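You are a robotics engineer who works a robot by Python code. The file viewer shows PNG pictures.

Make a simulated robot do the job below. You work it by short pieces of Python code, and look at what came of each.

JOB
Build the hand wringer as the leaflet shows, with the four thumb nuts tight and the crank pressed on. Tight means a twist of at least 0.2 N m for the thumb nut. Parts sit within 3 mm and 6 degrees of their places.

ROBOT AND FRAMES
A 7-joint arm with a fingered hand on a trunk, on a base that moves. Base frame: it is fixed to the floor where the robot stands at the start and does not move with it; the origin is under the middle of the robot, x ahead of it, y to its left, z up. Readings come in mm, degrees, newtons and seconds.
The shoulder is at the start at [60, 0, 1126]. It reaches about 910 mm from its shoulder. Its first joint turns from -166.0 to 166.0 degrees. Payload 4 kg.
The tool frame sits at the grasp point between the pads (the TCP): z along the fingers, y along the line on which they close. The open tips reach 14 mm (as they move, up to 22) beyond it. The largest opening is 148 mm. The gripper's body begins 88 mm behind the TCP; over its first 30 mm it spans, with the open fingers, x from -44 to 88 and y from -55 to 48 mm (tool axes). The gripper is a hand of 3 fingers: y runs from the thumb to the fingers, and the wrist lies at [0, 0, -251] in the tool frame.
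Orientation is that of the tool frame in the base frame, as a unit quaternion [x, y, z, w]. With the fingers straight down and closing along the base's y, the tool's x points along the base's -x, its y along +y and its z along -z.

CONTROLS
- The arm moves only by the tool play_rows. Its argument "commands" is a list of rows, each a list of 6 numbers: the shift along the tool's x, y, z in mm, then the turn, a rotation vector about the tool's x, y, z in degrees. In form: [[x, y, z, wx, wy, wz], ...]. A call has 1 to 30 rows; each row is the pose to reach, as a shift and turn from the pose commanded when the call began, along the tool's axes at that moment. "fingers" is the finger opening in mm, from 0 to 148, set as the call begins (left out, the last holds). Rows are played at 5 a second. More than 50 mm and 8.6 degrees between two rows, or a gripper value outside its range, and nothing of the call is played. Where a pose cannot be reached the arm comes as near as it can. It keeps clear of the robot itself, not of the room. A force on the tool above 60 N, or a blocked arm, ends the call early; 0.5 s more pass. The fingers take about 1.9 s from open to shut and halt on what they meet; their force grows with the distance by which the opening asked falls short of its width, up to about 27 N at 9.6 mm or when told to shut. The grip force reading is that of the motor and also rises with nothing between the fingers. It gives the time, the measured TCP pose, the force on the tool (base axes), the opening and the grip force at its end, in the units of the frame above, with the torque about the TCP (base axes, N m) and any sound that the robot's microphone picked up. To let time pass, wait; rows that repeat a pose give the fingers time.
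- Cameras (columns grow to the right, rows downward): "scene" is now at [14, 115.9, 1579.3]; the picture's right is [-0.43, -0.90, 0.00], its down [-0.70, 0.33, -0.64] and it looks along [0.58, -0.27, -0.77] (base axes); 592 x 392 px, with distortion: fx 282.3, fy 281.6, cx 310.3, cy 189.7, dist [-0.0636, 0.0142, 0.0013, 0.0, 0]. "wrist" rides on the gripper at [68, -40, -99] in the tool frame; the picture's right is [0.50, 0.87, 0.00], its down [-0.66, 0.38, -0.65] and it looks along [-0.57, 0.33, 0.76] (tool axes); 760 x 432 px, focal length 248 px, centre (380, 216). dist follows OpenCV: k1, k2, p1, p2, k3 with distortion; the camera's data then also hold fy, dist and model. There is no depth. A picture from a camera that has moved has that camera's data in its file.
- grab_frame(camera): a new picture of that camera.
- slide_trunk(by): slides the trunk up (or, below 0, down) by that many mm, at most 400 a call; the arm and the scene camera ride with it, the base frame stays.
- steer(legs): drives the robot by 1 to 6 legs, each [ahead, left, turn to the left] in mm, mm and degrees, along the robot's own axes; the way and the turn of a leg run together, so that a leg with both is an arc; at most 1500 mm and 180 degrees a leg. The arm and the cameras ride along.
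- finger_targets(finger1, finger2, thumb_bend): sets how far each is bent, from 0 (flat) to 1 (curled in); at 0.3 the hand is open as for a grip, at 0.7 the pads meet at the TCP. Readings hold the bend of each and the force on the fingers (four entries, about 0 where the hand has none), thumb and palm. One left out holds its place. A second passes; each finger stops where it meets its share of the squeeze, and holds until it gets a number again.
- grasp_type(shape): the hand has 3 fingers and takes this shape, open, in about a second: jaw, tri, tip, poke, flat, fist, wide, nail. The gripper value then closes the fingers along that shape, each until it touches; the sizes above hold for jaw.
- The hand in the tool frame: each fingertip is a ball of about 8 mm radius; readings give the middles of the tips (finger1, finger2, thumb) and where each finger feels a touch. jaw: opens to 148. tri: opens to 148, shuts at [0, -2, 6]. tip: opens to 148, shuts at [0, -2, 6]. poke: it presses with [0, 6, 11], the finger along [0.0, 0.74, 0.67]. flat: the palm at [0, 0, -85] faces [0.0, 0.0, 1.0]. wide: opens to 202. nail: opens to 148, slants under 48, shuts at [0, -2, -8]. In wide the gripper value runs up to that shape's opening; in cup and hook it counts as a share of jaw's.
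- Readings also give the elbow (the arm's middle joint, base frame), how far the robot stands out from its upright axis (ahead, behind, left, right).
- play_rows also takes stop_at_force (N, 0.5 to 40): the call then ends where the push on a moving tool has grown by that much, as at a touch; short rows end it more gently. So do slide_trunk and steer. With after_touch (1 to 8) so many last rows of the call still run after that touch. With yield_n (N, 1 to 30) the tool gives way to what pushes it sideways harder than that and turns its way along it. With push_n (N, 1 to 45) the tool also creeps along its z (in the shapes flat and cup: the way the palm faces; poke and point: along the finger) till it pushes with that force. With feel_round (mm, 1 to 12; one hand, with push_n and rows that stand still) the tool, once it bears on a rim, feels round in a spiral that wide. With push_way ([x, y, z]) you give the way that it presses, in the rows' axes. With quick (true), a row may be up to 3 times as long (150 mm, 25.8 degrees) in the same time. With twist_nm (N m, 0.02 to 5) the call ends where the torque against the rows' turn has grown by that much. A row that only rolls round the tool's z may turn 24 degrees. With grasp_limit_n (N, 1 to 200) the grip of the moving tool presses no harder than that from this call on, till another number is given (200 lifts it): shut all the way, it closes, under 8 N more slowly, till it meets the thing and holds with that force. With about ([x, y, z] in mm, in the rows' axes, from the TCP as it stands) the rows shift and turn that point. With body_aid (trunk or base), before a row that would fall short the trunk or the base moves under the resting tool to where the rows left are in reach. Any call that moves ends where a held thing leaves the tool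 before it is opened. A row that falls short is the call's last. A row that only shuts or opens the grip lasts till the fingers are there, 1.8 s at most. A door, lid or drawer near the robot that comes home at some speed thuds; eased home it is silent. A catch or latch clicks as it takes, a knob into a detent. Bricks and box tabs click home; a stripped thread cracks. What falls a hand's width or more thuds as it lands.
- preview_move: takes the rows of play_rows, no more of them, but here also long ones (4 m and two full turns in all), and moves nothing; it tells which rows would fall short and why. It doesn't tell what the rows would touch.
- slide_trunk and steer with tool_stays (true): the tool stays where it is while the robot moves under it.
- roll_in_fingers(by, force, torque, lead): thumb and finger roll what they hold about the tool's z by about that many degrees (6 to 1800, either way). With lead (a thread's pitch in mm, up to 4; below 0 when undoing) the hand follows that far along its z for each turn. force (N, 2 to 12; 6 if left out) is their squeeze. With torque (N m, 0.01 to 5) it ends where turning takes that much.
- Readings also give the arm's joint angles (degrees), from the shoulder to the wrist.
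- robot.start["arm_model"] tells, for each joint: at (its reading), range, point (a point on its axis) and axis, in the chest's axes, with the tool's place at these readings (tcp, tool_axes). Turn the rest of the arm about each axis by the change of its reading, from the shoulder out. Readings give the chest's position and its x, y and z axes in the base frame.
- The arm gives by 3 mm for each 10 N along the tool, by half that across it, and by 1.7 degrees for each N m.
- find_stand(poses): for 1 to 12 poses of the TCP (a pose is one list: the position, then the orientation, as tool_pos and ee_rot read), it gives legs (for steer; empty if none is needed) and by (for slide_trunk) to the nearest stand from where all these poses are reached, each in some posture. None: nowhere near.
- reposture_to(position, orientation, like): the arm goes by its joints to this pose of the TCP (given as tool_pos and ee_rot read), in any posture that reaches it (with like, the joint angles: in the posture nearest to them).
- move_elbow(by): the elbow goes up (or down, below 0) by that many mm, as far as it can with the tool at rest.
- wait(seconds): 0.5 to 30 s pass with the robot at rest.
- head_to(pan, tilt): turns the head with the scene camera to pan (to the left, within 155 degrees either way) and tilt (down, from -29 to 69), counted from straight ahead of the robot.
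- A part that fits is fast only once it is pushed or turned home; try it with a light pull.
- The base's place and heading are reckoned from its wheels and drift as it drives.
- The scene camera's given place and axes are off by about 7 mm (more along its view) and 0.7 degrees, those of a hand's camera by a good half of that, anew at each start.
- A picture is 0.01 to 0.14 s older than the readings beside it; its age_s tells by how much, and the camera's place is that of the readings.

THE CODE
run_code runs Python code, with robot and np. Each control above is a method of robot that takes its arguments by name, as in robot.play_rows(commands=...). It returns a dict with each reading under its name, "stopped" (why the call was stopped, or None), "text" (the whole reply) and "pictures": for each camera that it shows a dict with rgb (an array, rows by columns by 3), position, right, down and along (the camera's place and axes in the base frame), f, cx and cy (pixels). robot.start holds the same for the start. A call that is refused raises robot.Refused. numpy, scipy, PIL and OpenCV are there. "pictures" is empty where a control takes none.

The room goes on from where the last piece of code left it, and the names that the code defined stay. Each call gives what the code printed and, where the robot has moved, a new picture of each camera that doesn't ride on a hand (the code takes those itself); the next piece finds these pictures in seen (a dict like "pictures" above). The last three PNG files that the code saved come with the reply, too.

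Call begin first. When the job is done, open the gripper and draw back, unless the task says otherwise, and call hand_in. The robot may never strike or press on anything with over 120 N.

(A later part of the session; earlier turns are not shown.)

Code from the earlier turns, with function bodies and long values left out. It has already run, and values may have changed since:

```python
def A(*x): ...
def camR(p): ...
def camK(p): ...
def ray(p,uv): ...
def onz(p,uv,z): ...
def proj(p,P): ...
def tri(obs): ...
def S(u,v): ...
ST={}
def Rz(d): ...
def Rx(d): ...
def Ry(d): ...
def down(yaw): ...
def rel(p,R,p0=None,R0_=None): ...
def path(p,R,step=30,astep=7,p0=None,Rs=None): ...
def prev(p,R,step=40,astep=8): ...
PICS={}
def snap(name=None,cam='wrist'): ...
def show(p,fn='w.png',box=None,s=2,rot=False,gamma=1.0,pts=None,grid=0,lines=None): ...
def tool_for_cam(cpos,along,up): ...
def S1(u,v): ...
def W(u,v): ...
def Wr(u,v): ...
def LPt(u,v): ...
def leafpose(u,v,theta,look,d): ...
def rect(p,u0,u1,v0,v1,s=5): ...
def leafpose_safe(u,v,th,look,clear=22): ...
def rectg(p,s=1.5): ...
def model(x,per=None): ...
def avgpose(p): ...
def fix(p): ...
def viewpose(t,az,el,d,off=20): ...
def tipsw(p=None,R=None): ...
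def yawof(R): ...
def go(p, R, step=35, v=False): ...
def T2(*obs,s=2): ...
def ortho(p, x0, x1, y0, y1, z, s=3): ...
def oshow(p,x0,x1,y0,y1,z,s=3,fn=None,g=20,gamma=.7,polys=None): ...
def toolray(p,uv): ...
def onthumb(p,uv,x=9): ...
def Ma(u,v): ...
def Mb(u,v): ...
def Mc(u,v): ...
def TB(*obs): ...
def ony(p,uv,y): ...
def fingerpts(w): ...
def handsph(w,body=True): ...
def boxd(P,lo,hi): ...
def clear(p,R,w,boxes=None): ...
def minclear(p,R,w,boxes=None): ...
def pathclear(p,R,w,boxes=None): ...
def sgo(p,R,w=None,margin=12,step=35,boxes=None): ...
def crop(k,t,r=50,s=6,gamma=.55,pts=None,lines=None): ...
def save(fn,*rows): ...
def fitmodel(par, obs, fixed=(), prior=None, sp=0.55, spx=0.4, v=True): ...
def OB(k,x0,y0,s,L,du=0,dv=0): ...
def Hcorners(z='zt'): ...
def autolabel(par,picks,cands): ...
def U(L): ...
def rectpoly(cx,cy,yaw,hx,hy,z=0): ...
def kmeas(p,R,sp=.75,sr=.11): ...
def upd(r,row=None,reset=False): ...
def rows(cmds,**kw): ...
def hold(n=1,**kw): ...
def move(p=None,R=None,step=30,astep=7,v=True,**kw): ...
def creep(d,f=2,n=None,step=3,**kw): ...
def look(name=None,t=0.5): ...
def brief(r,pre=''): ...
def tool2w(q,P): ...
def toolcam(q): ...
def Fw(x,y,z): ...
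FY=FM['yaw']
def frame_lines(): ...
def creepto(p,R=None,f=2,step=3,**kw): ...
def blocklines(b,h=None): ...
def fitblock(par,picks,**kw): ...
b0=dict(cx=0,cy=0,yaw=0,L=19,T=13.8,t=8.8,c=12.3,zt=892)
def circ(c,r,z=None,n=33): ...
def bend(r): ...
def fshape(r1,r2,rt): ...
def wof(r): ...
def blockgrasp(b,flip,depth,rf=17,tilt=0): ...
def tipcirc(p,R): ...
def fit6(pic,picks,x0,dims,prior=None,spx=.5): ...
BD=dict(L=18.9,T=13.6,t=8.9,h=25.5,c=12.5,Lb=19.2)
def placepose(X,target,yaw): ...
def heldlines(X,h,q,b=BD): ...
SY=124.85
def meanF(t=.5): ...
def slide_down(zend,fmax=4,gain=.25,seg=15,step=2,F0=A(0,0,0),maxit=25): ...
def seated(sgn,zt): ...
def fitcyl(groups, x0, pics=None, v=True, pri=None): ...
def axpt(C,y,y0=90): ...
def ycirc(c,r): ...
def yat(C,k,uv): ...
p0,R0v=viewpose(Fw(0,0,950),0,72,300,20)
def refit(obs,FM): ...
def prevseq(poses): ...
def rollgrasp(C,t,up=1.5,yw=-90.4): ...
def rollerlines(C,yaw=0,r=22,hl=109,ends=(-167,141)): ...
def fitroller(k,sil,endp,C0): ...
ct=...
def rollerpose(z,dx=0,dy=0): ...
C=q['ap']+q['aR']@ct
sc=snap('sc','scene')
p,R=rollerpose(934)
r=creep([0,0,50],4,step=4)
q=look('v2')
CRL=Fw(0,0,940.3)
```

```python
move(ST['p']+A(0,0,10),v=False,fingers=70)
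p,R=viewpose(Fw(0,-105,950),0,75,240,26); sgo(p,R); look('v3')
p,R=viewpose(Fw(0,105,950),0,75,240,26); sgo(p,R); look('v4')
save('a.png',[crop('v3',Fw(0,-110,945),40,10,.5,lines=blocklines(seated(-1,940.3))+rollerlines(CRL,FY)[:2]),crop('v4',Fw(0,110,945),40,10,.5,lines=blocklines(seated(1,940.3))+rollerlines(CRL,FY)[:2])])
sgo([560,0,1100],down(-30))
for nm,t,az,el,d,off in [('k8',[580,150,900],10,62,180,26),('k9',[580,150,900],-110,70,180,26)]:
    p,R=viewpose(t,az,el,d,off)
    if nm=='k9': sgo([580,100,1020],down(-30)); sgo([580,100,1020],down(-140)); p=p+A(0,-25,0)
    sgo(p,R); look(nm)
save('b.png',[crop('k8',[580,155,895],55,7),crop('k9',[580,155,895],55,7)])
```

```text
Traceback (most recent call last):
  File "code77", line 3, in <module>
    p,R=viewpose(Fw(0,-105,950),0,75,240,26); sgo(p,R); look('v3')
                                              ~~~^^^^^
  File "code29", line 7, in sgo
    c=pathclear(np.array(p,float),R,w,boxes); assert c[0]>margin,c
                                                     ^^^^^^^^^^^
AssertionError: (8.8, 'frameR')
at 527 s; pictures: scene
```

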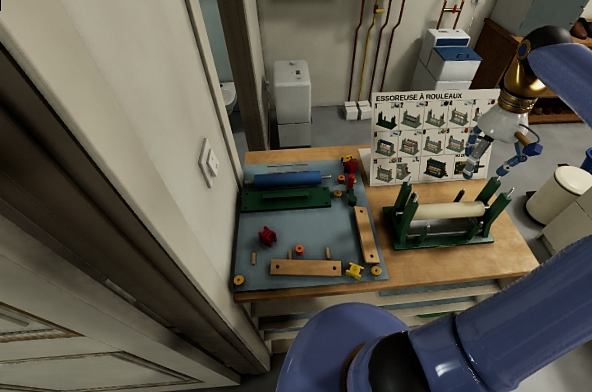

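```python
p,R=viewpose(Fw(0,-105,950),0,75,262,26); sgo(p,R); look('v3')
p,R=viewpose(Fw(0,105,950),0,75,262,26); sgo(p,R); look('v4')
save('a.png',[crop('v3',Fw(0,-110,945),40,10,.5,lines=blocklines(seated(-1,940.3))+rollerlines(CRL,FY)[:2]),crop('v4',Fw(0,110,945),40,10,.5,lines=blocklines(seated(1,940.3))+rollerlines(CRL,FY)[:2])])
sgo([560,0,1110],down(-30))
for nm,t,az,el,d,off in [('k8',[580,150,900],10,62,180,26),('k9',[580,150,900],-150,66,180,26)]:
    p,R=viewpose(t,az,el,d,off)
    if nm=='k9': sgo([580,100,1020],down(-30)); sgo([580,100,1020],down(-170)); p=p+A(0,-10,0)
    sgo(p,R); look(nm)
save('b.png',[crop('k8',[580,155,895],55,7),crop('k9',[580,155,895],55,7)])
```

```text
v3 origin 336 51 s 10
v4 origin 347 51 s 10
k8 origin 333 37 s 7
k9 origin 307 19 s 7
at 542 s; pictures: scene, a.png, b.png
```

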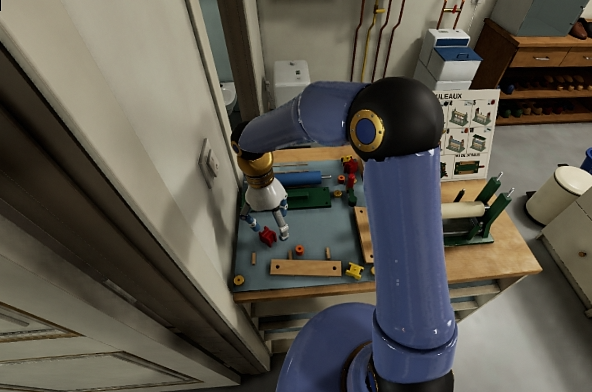

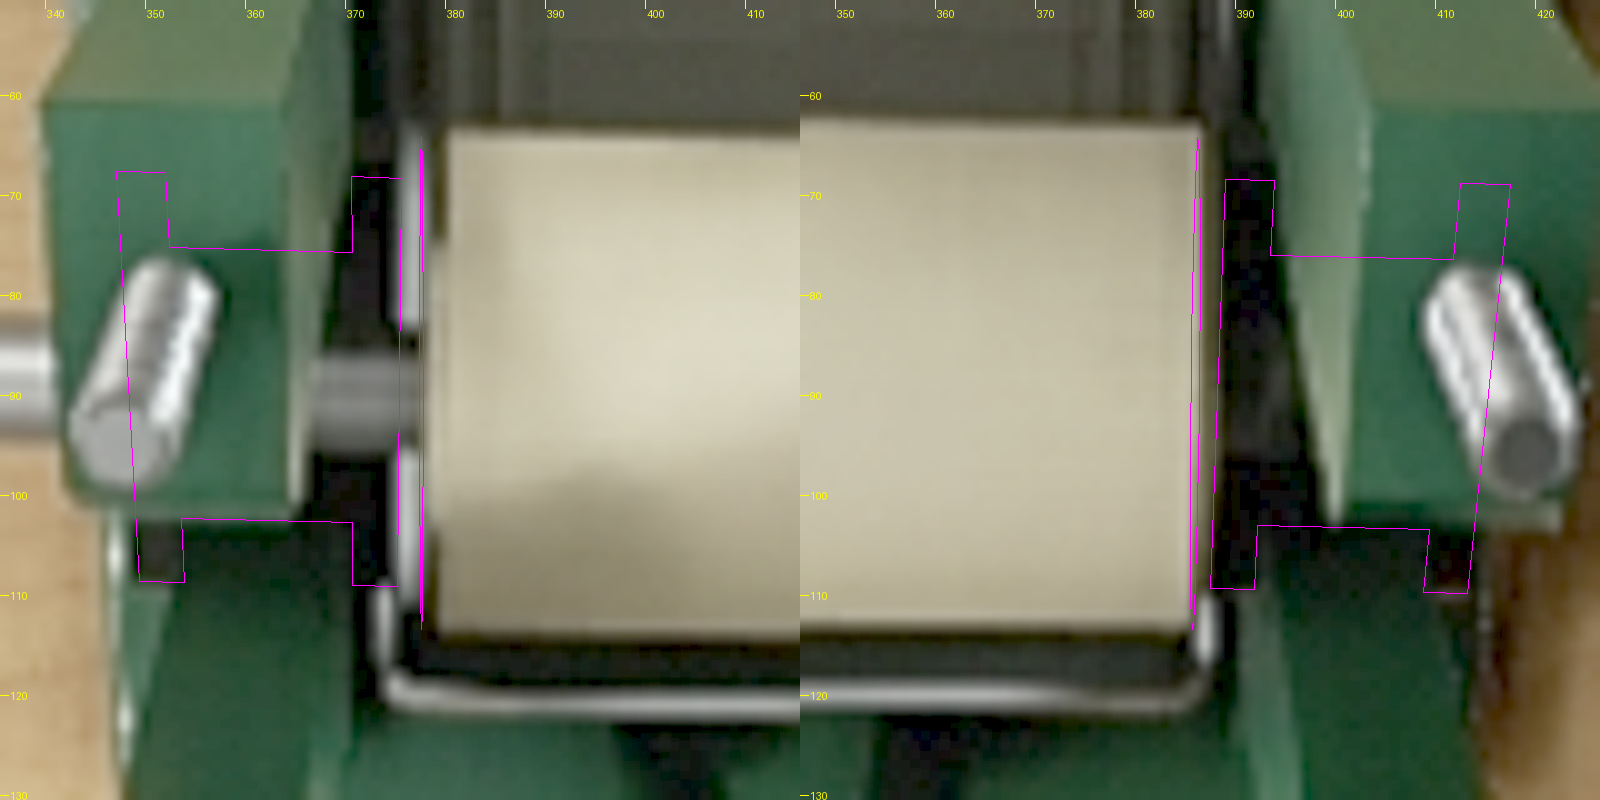

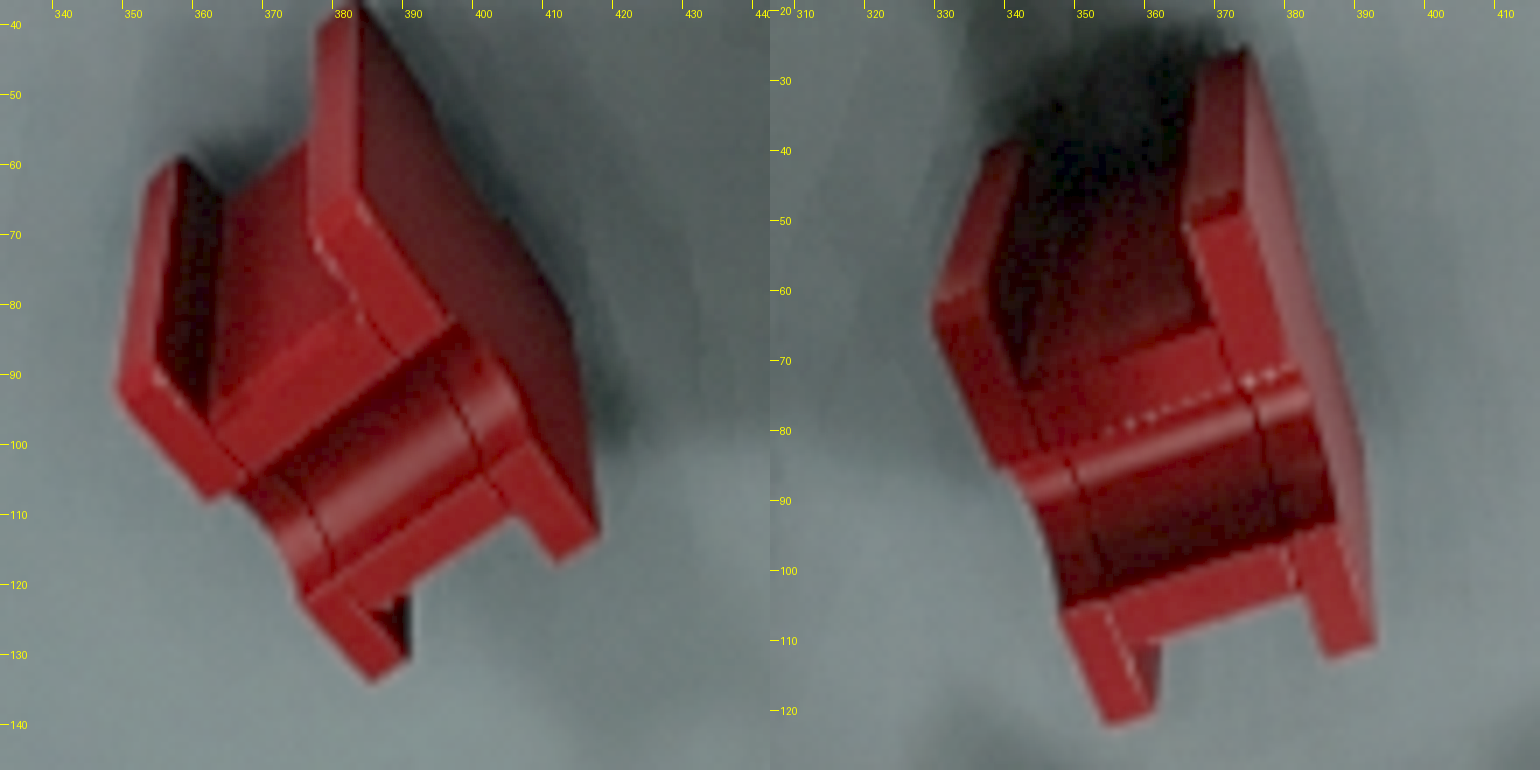

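```python
pk=OB('k8',333,37,7,U([(116,399),(158,374),(315,238),(360,205),(374,687),(411,660),(558,564),(600,537)]))+OB('k9',307,19,7,U([(932,322),(988,303),(1190,232),(1243,213),(1108,730),(1157,713),(1327,662),(1377,645)]),770)
RD1=fitblock(dict(b0,zt=912),pk)
pg,Rg=blockgrasp(RD1,-180,13,rf=18); print(pg,yawof(Rg),clear(pg,Rg,[32,32,60]))
r=fshape(24,24,37.5)
sgo(pg+A(0,0,70),Rg,[32,32,60]); sgo(pg+A(0,0,30),Rg,[32,32,60],step=10); q=look('g0')
show(q,'a.png',box=(250,60,520,280),s=5,gamma=.6,lines=[proj(q,L) for L in blocklines(RD1,44)+tipcirc(pg,Rg)])
```

```text
{'cx': 579.03, 'cy': 152.56, 'yaw': 48.14, 'L': 19.07, 'T': 13.67, 't': 8.88, 'c': 12.3, 'zt': 912.19}
px err [0.6 0.6 0.3 0.4 0.3 0.2 0.2 0.1 0.6 0.4 0.4 0.8 0.3 0.4 0.1 0.4]
pic shifts {'k8': [-0.1, 0.2, -0.1], 'k9': [0.1, -0.2, 0.1]}
[588.4 144.2 906.2] -131.85531288445767 {'wall': 3.5, 'trimN': 114.3, 'trimF': 166.3, 'switch': 45.8, 'table': 31.2, 'leaflet': 321.2, 'leafback': 316.0, 'frameL': 293.2, 'frameR': 543.2}
Traceback (most recent call last):
  File "code79", line 6, in <module>
    sgo(pg+A(0,0,70),Rg,[32,32,60]); sgo(pg+A(0,0,30),Rg,[32,32,60],step=10); q=look('g0')
    ~~~^^^^^^^^^^^^^^^^^^^^^^^^^^^^
  File "code29", line 7, in sgo
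    c=pathclear(np.array(p,float),R,w,boxes); assert c[0]>margin,c
                                                     ^^^^^^^^^^^
AssertionError: (-0.8, 'switch')
at 543 s; pictures: scene
```

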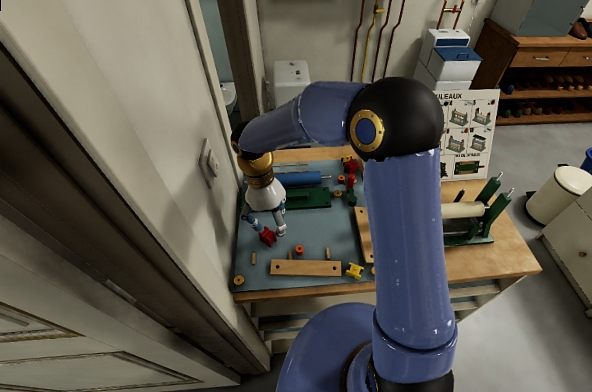

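```python
pg,Rg=blockgrasp(RD1,0,13,rf=18); print(pg,yawof(Rg),clear(pg,Rg,[32,32,60]))
sgo([570,70,1010],down(-170),60); sgo([570,70,1010],down(-60),60); sgo([570,70,1010],down(48),60)
sgo(pg+A(0,0,70),Rg,[32,32,60]); sgo(pg+A(0,0,30),Rg,[32,32,60],step=10); q=look('g0')
show(q,'a.png',box=(250,60,520,280),s=5,gamma=.6,lines=[proj(q,L) for L in blocklines(RD1,44)+tipcirc(pg,Rg)])
```

```text
[569.6 161.  906.2] 48.144687115542325 {'wall': 35.1, 'trimN': 111.1, 'trimF': 193.2, 'switch': 29.5, 'table': 31.2, 'leaflet': 328.0, 'leafback': 320.5, 'frameL': 261.6, 'frameR': 511.6}
at 554 s; pictures: scene, a.png
```

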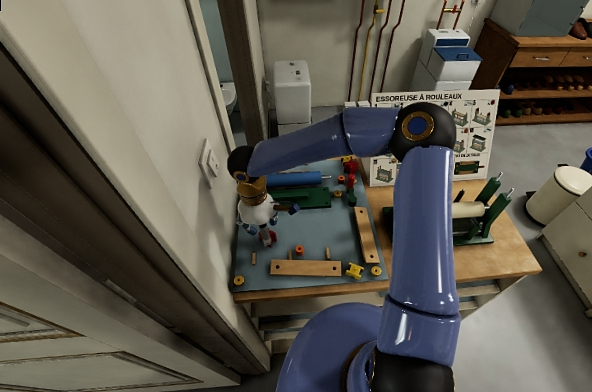

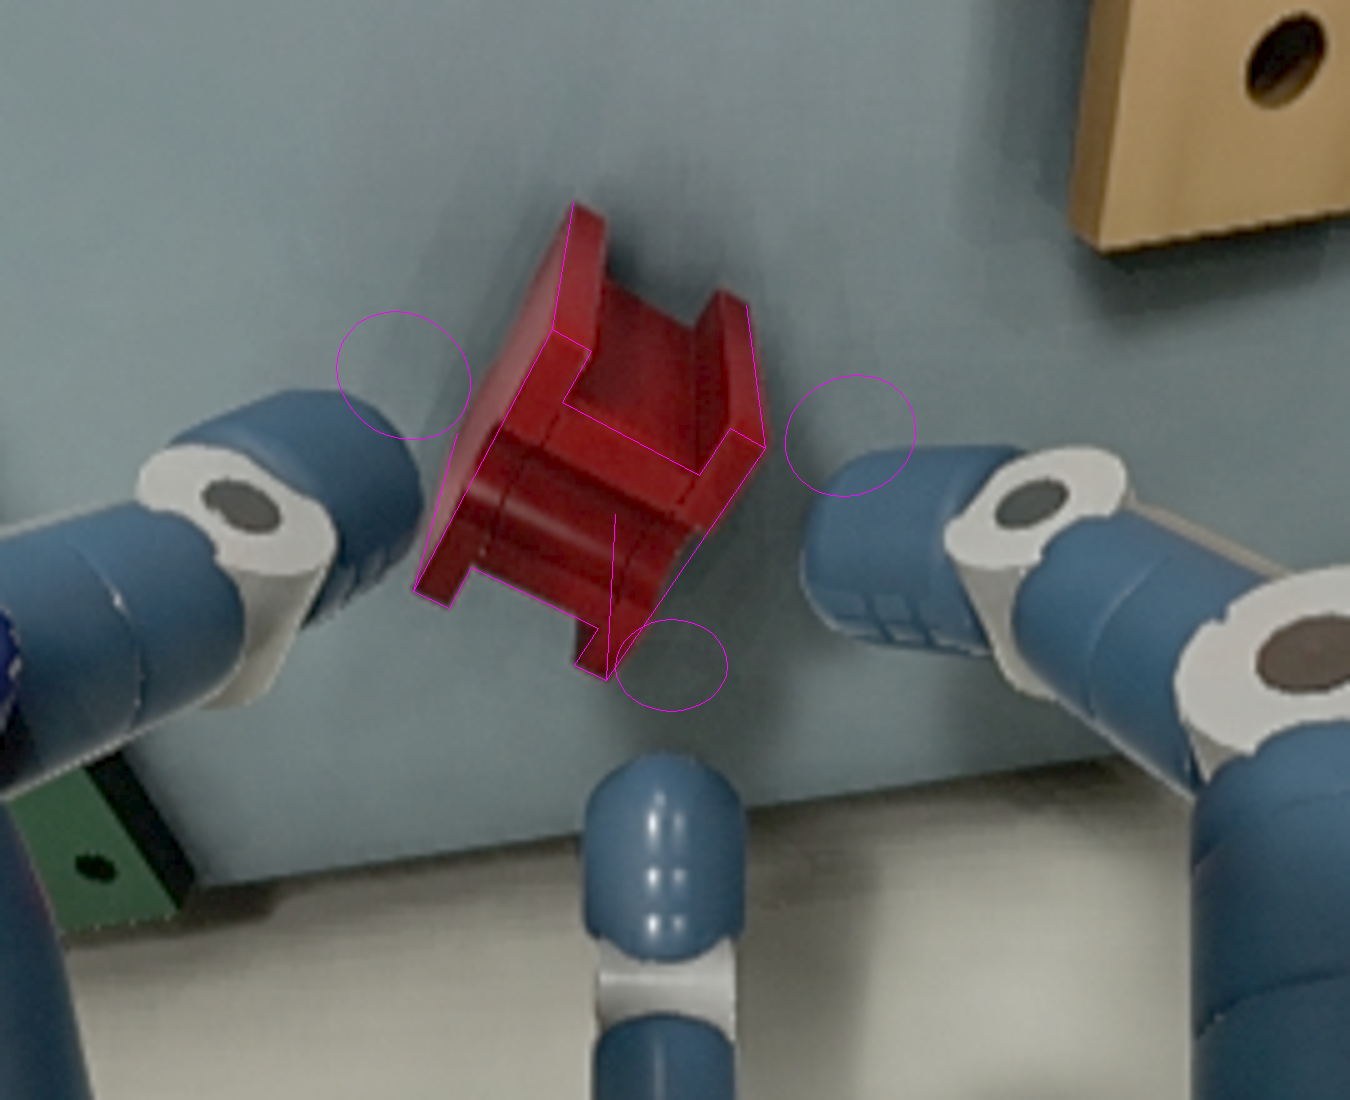

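```python
r=creepto(pg+A(0,0,1.5),Rg,2.5,2); brief(r)
assert not r['stopped']
hold(1,grasp_limit_n=18)
r=fshape(10,10,28); r=upd(robot.wait(seconds=.6)); brief(r); print(r['fingertips'],r['bend'])
move(ST['p']+A(0,-4,50),step=8,v=False)
move([610,40,980],down(0),step=20)
q=look('g2'); brief(ST['r']); print(ST['r']['fingertips'])
show(q,'a.png',box=(310,100,450,240),s=10,gamma=.5,grid=10)
```

```text
est [569.6 161.  907.6] meas [569.6 161.2 907.4] yaw 48.2 z [0.0, -0.001, -1.0] F [ 0.   0.5 -0.3] T [-0.01, -0.01, 0.01] w 40.1 gf 0.0 ff [0.1, 0.1] [0.0, 0.0]
 est [569.6 161.  907.6] meas [569.7 161.2 907.9] yaw 48.2 z [0.0, -0.001, -1.0] F [0.3 0.2 3.1] T [-0.01, 0.0, -0.02] w 26.7 gf 9.1 ff [4.8, 4.3] [9.5, 0.0]
     touch: [[15.3, 4.5, 9.2], [-14.2, 4.9, 9.5], [0.4, -23.2, 5.9]]
[[14.9, 10.7, 9.4], [-13.6, 10.4, 9.2], [-0.1, -27.8, 5.4]] [0.63, 0.64, 0.6]
 est [610.1  39.2 980.2] meas [610.3  38.4 980.4] yaw -0.2 z [-0.003, 0.003, -1.0] F [-0.2  0.1 -0.3] T [0.05, 0.0, 0.01] w 26.7 gf 8.7 ff [4.6, 4.1] [8.8, 0.0]
     touch: [[14.4, 5.4, 8.7], [-13.7, 6.6, 8.9], [0.0, -22.6, 6.3]]
 est [610.3  38.7 979.9] meas [610.2  38.5 980.5] yaw -0.2 z [-0.003, 0.003, -1.0] F [ 0.  -0.1 -0.4] T [0.03, -0.01, 0.01] w 26.7 gf 8.5 ff [4.6, 4.3] [8.8, 0.0]
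     touch: [[14.9, 4.8, 9.1], [-14.0, 6.4, 8.9], [-0.6, -21.9, 5.9]]
[[14.9, 10.7, 9.4], [-13.9, 12.3, 9.2], [-0.1, -27.8, 5.4]]
at 563 s; pictures: scene, a.png
```

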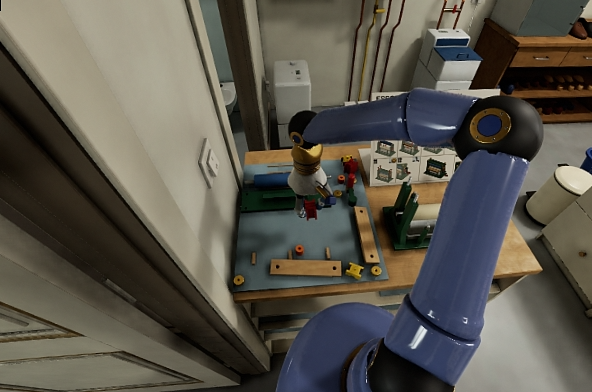

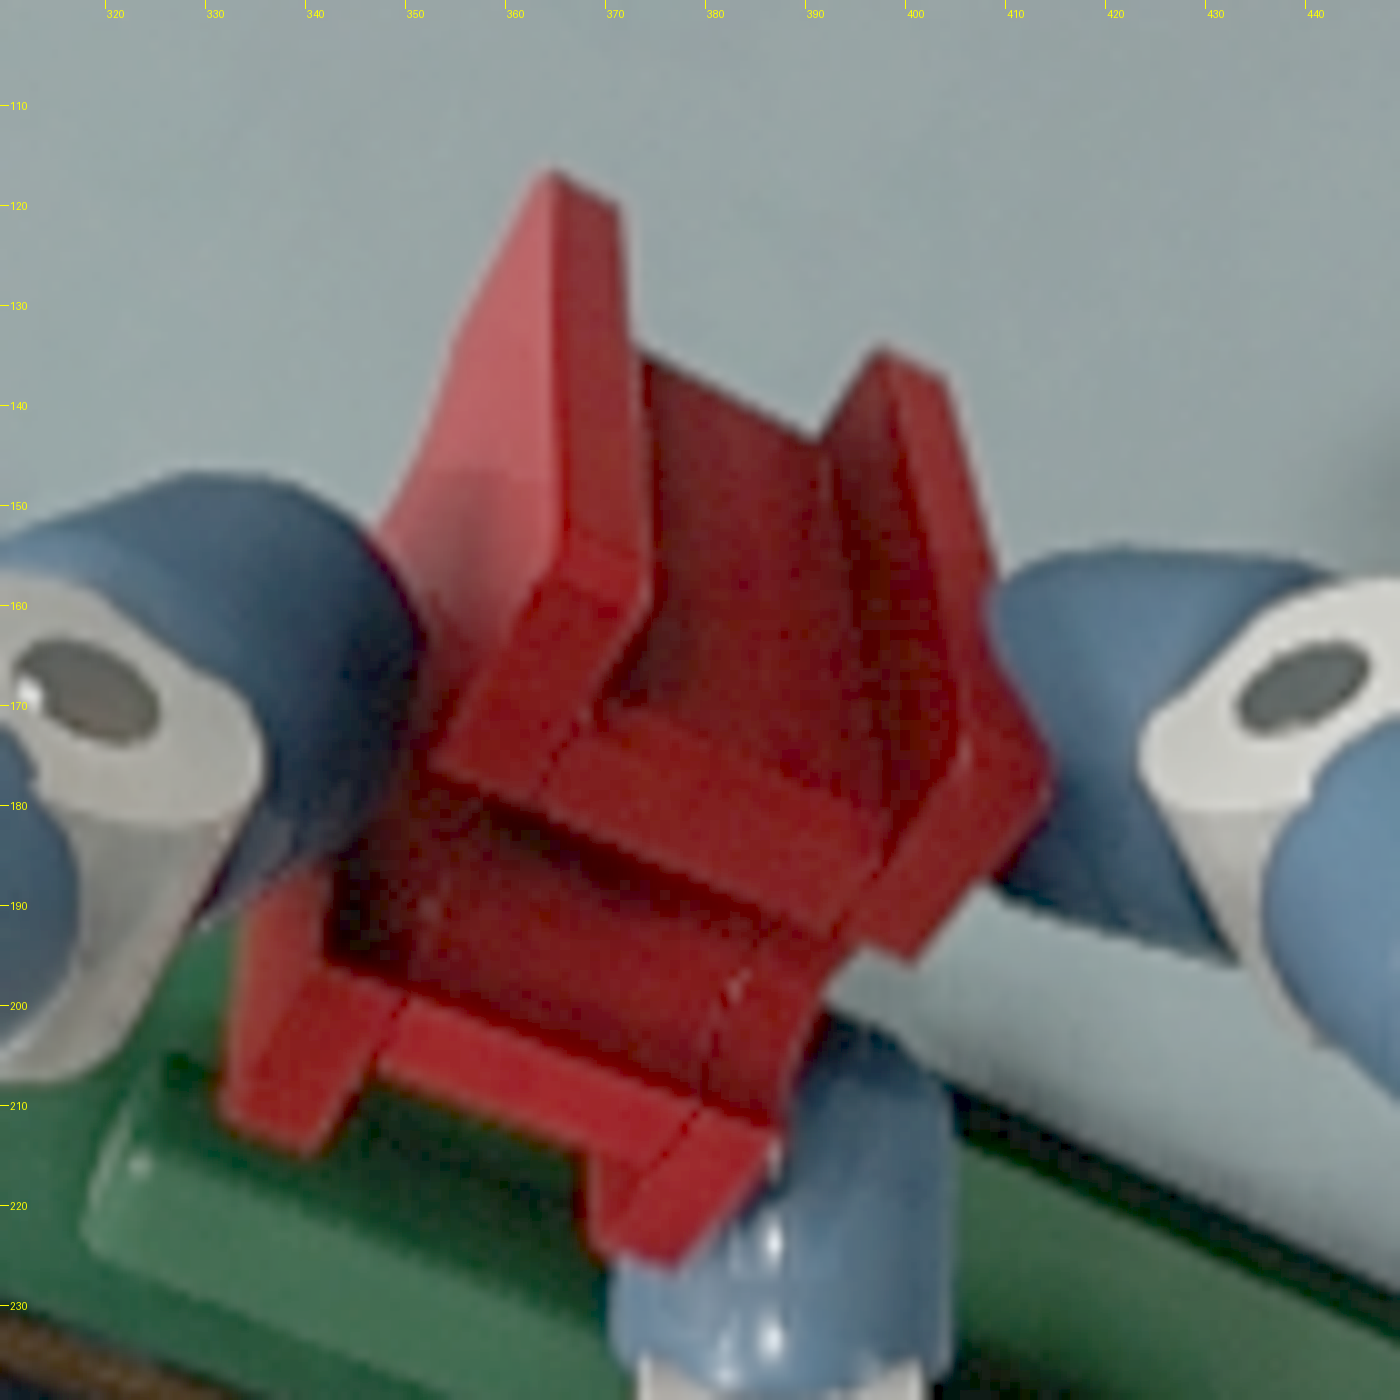

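```python
RDd=dict(BD,h=44,L=19.0)
pk=OB('g2',310,100,10,[('-Lb,-T,-h',549,168),('-Lb,-t,-h',622,203),('-Lb,t,-h',882,342),('-Lb,T,-h',950,375),('-c,t,-h',817,440),('-L,-T,0',550,575),('-L,-t,0',640,618),('L,-T,0',222,1122),('L,-t,0',310,1158),('L,t,0',598,1250),('L,T,0',675,1272),('-7,T,0',912,968),('-L,T,0',1050,803),('-7,-T,0',428,765),('7,-T,0',330,965),('7,T,0',780,1130)])
X=fit6(toolcam(PICS['g2']),pk,A(0,-8,3,-4,0,0),RDd)
move([600,0,1130],down(0),step=20,v=False)
p,R=placepose(X,Fw(0,SY,1130),FY); move(p,R,step=20,v=False)
p,R=placepose(X,Fw(0,SY,1095),FY); move(p,R,step=10,v=False); look('g3')
p,R=placepose(X,Fw(0,SY,1029+44+5),FY); r=creepto(p,R,2.5,2); brief(r); q=look('g4')
show(q,'a.png',box=(290,60,490,290),s=6,gamma=.5,grid=10,lines=[proj(q,L) for L in frame_lines()+heldlines(X,44,q)])
```

```text
pose [-0.63, -7.75, 4.58, -3.93, 1.18, 0.77] sd [0.25, 0.15, 0.41, 0.25, 0.25, 0.26]
err [0.1 0.3 0.2 0.6 1.1 0.3 0.3 0.9 0.9 0.2 0.5 0.1 0.5 0.8 1.1 1.3]
 est [ 590.4 -216.7 1074.2] meas [ 590.8 -216.9 1075. ] yaw -1.7 z [0.022, 0.068, -0.997] F [-0.5  0.1  0. ] T [-0.02, -0.03, 0.02] w 26.8 gf 9.2 ff [4.4, 4.3] [8.8, 0.0]
     touch: [[14.7, 4.9, 8.9], [-13.4, 6.2, 9.1], [-0.5, -22.0, 6.7]]
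at 572 s; pictures: scene, a.png
```

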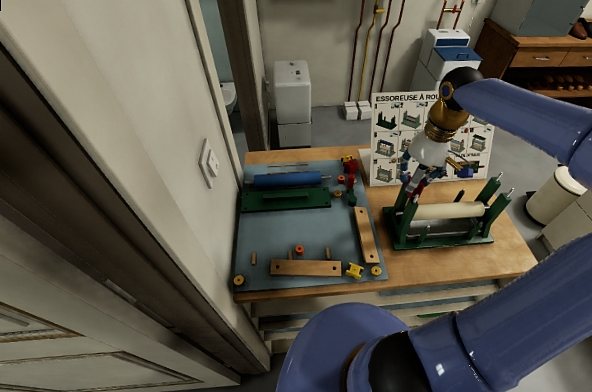

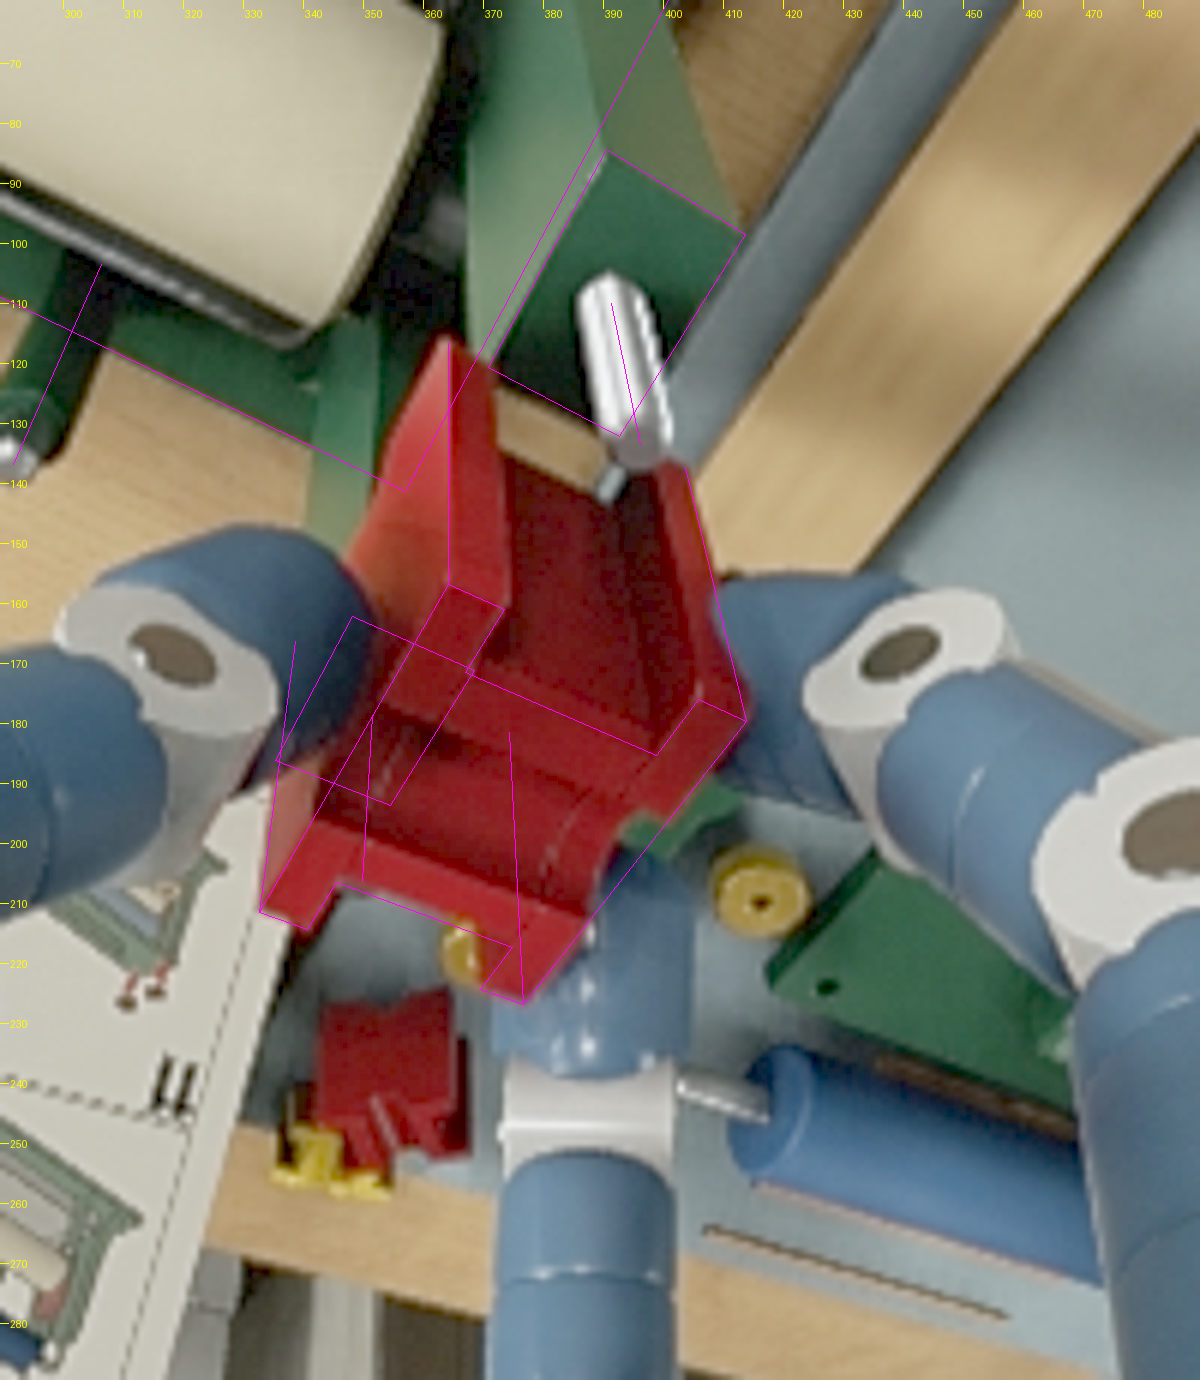

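```python
ok=slide_down(982,seg=15,step=1.5); brief(ST['r']); print(ok)
q=look('g6'); show(q,'a.png',gamma=.5)
```

```text
z 1074.5 [ 590.3 -216.6] F [ 0.1 -0.1 -0.6]
  z 1059.2 [ 590.4 -216.8] F [ 0.3  0.2 -0.6]
  z 1044.4 [ 590.6 -216.5] F [-0.3  0.5 -0.1]
  z 1029.6 [ 590.5 -216.6] F [ 0.4  0.  -0.5]
  z 1014.5 [ 590.6 -216.7] F [ 0.1 -0.3 -0.2]
  z 999.6 [ 590.7 -216.9] F [ 0.  -0.4 -0.3]
  z 984.5 [ 590.8 -216.8] F [ 0.2  0.3 -0.3]
  z 981.9 [ 590.7 -216.8] F [-0.3  0.1 -0.2]
 est [ 590.7 -216.8  981.9] meas [ 590.  -216.8  981.5] yaw -1.6 z [0.021, 0.069, -0.997] F [-0.3  0.1 -0.2] T [0.02, -0.01, 0.0] w 26.8 gf 8.6 ff [4.8, 4.4] [8.9, 0.0]
     touch: [[15.7, 6.0, 8.6], [-13.2, 5.2, 9.3], [-0.5, -21.6, 5.9]]
True
at 592 s; pictures: scene, a.png
```

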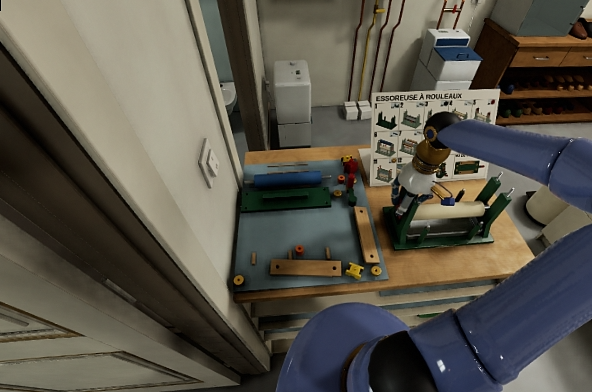

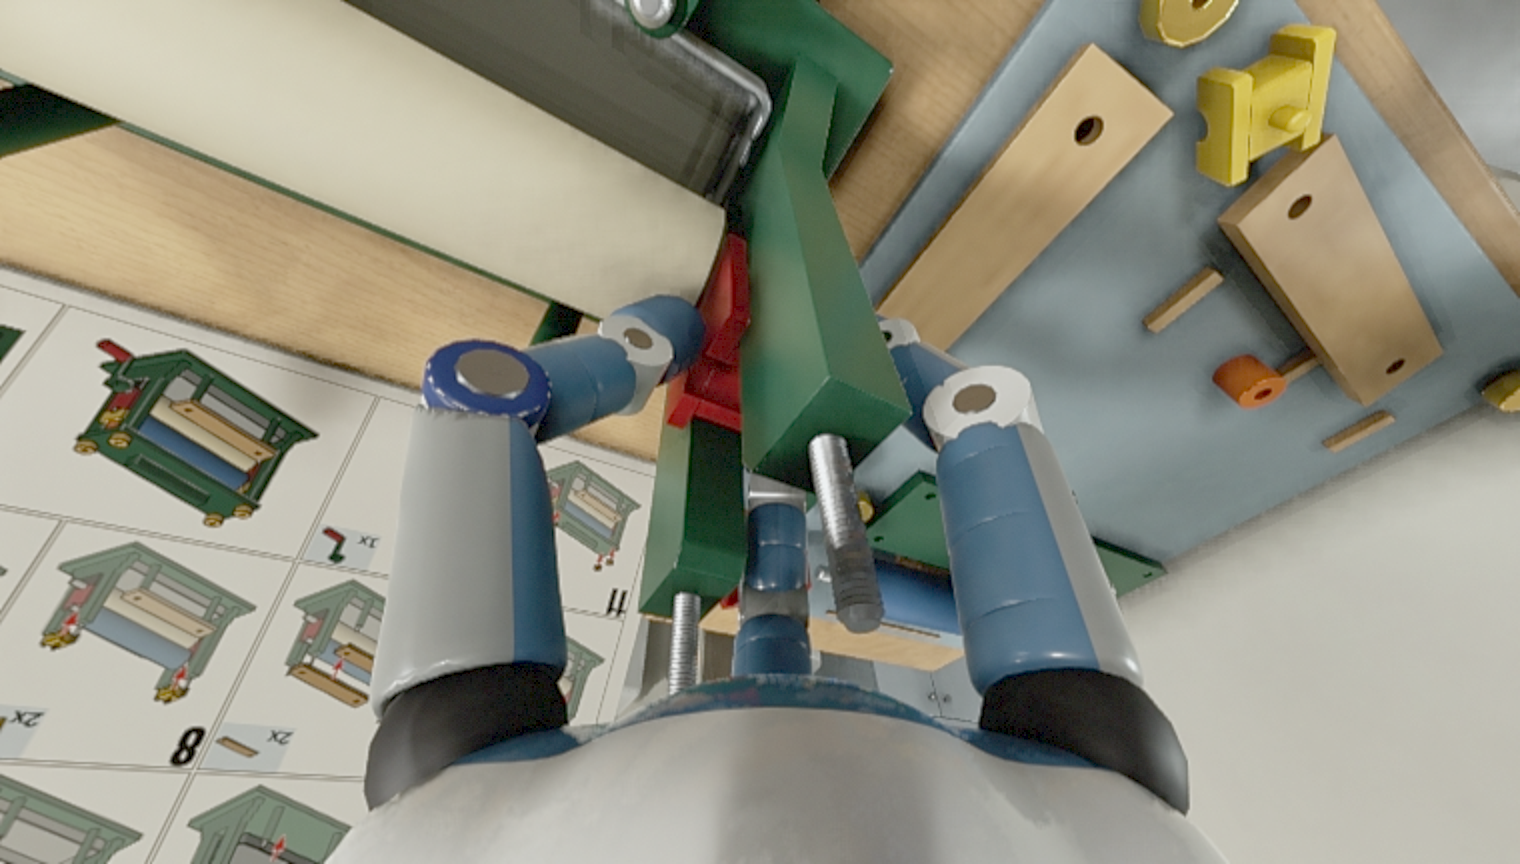

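```python
r=creep([0,0,-2],2.5,step=1); brief(r)
r=fshape(23,23,33); r=creep([0,0,100],4,step=5); brief(r)
move(ST['p']+A(0,0,30),v=False,fingers=70)
sgo([680,-60,1110],down(-30))
for nm,t,az,el,d,off in [('rr0',[850,-115,895],-15,58,215,27),('rr1',[850,-115,895],-75,58,215,27)]:
    p,R=viewpose(t,az,el,d,off); print(p,minclear(p,R,70)); sgo(p,R); look(nm)
show(PICS['rr0'],'a.png',box=(280,0,480,170),s=8,grid=10,gamma=.55); show(PICS['rr1'],'b.png',box=(280,0,480,170),s=8,grid=10,gamma=.55)
show(PICS['rr1'],'c.png',gamma=.7,grid=20)
```

```text
est [ 590.1 -217.   981.2] meas [ 590.1 -217.   981.2] yaw -1.6 z [0.021, 0.07, -0.997] F [-0.4 -0.7  0.9] T [-0.02, 0.01, -0.02] w 26.7 gf 9.0 ff [4.8, 4.4] [9.2, 0.1]
     touch: [[13.9, 5.3, 8.9], [-12.6, 5.8, 8.7], [1.1, -22.2, 6.0]] | stopped in row 2: the force on the tool changed by as much as was asked; the commanded pose now lies on the row's line, as far along as the tool got
 est [ 590.7 -216.  1081.6] meas [ 590.5 -215.2 1082.6] yaw -1.6 z [0.021, 0.07, -0.997] F [-0.2 -0.6 -0.3] T [-0.03, 0.02, 0.02] w 35.7 gf 0.1 ff [0.1, 0.0] [0.0, 0.1]
[ 843.  -112.9 1007.5] (26.5, 'leaflet')
[ 848.4 -107.9 1007.5] (14.3, 'leaflet')
at 606 s; pictures: scene, a.png, b.png, c.png
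```

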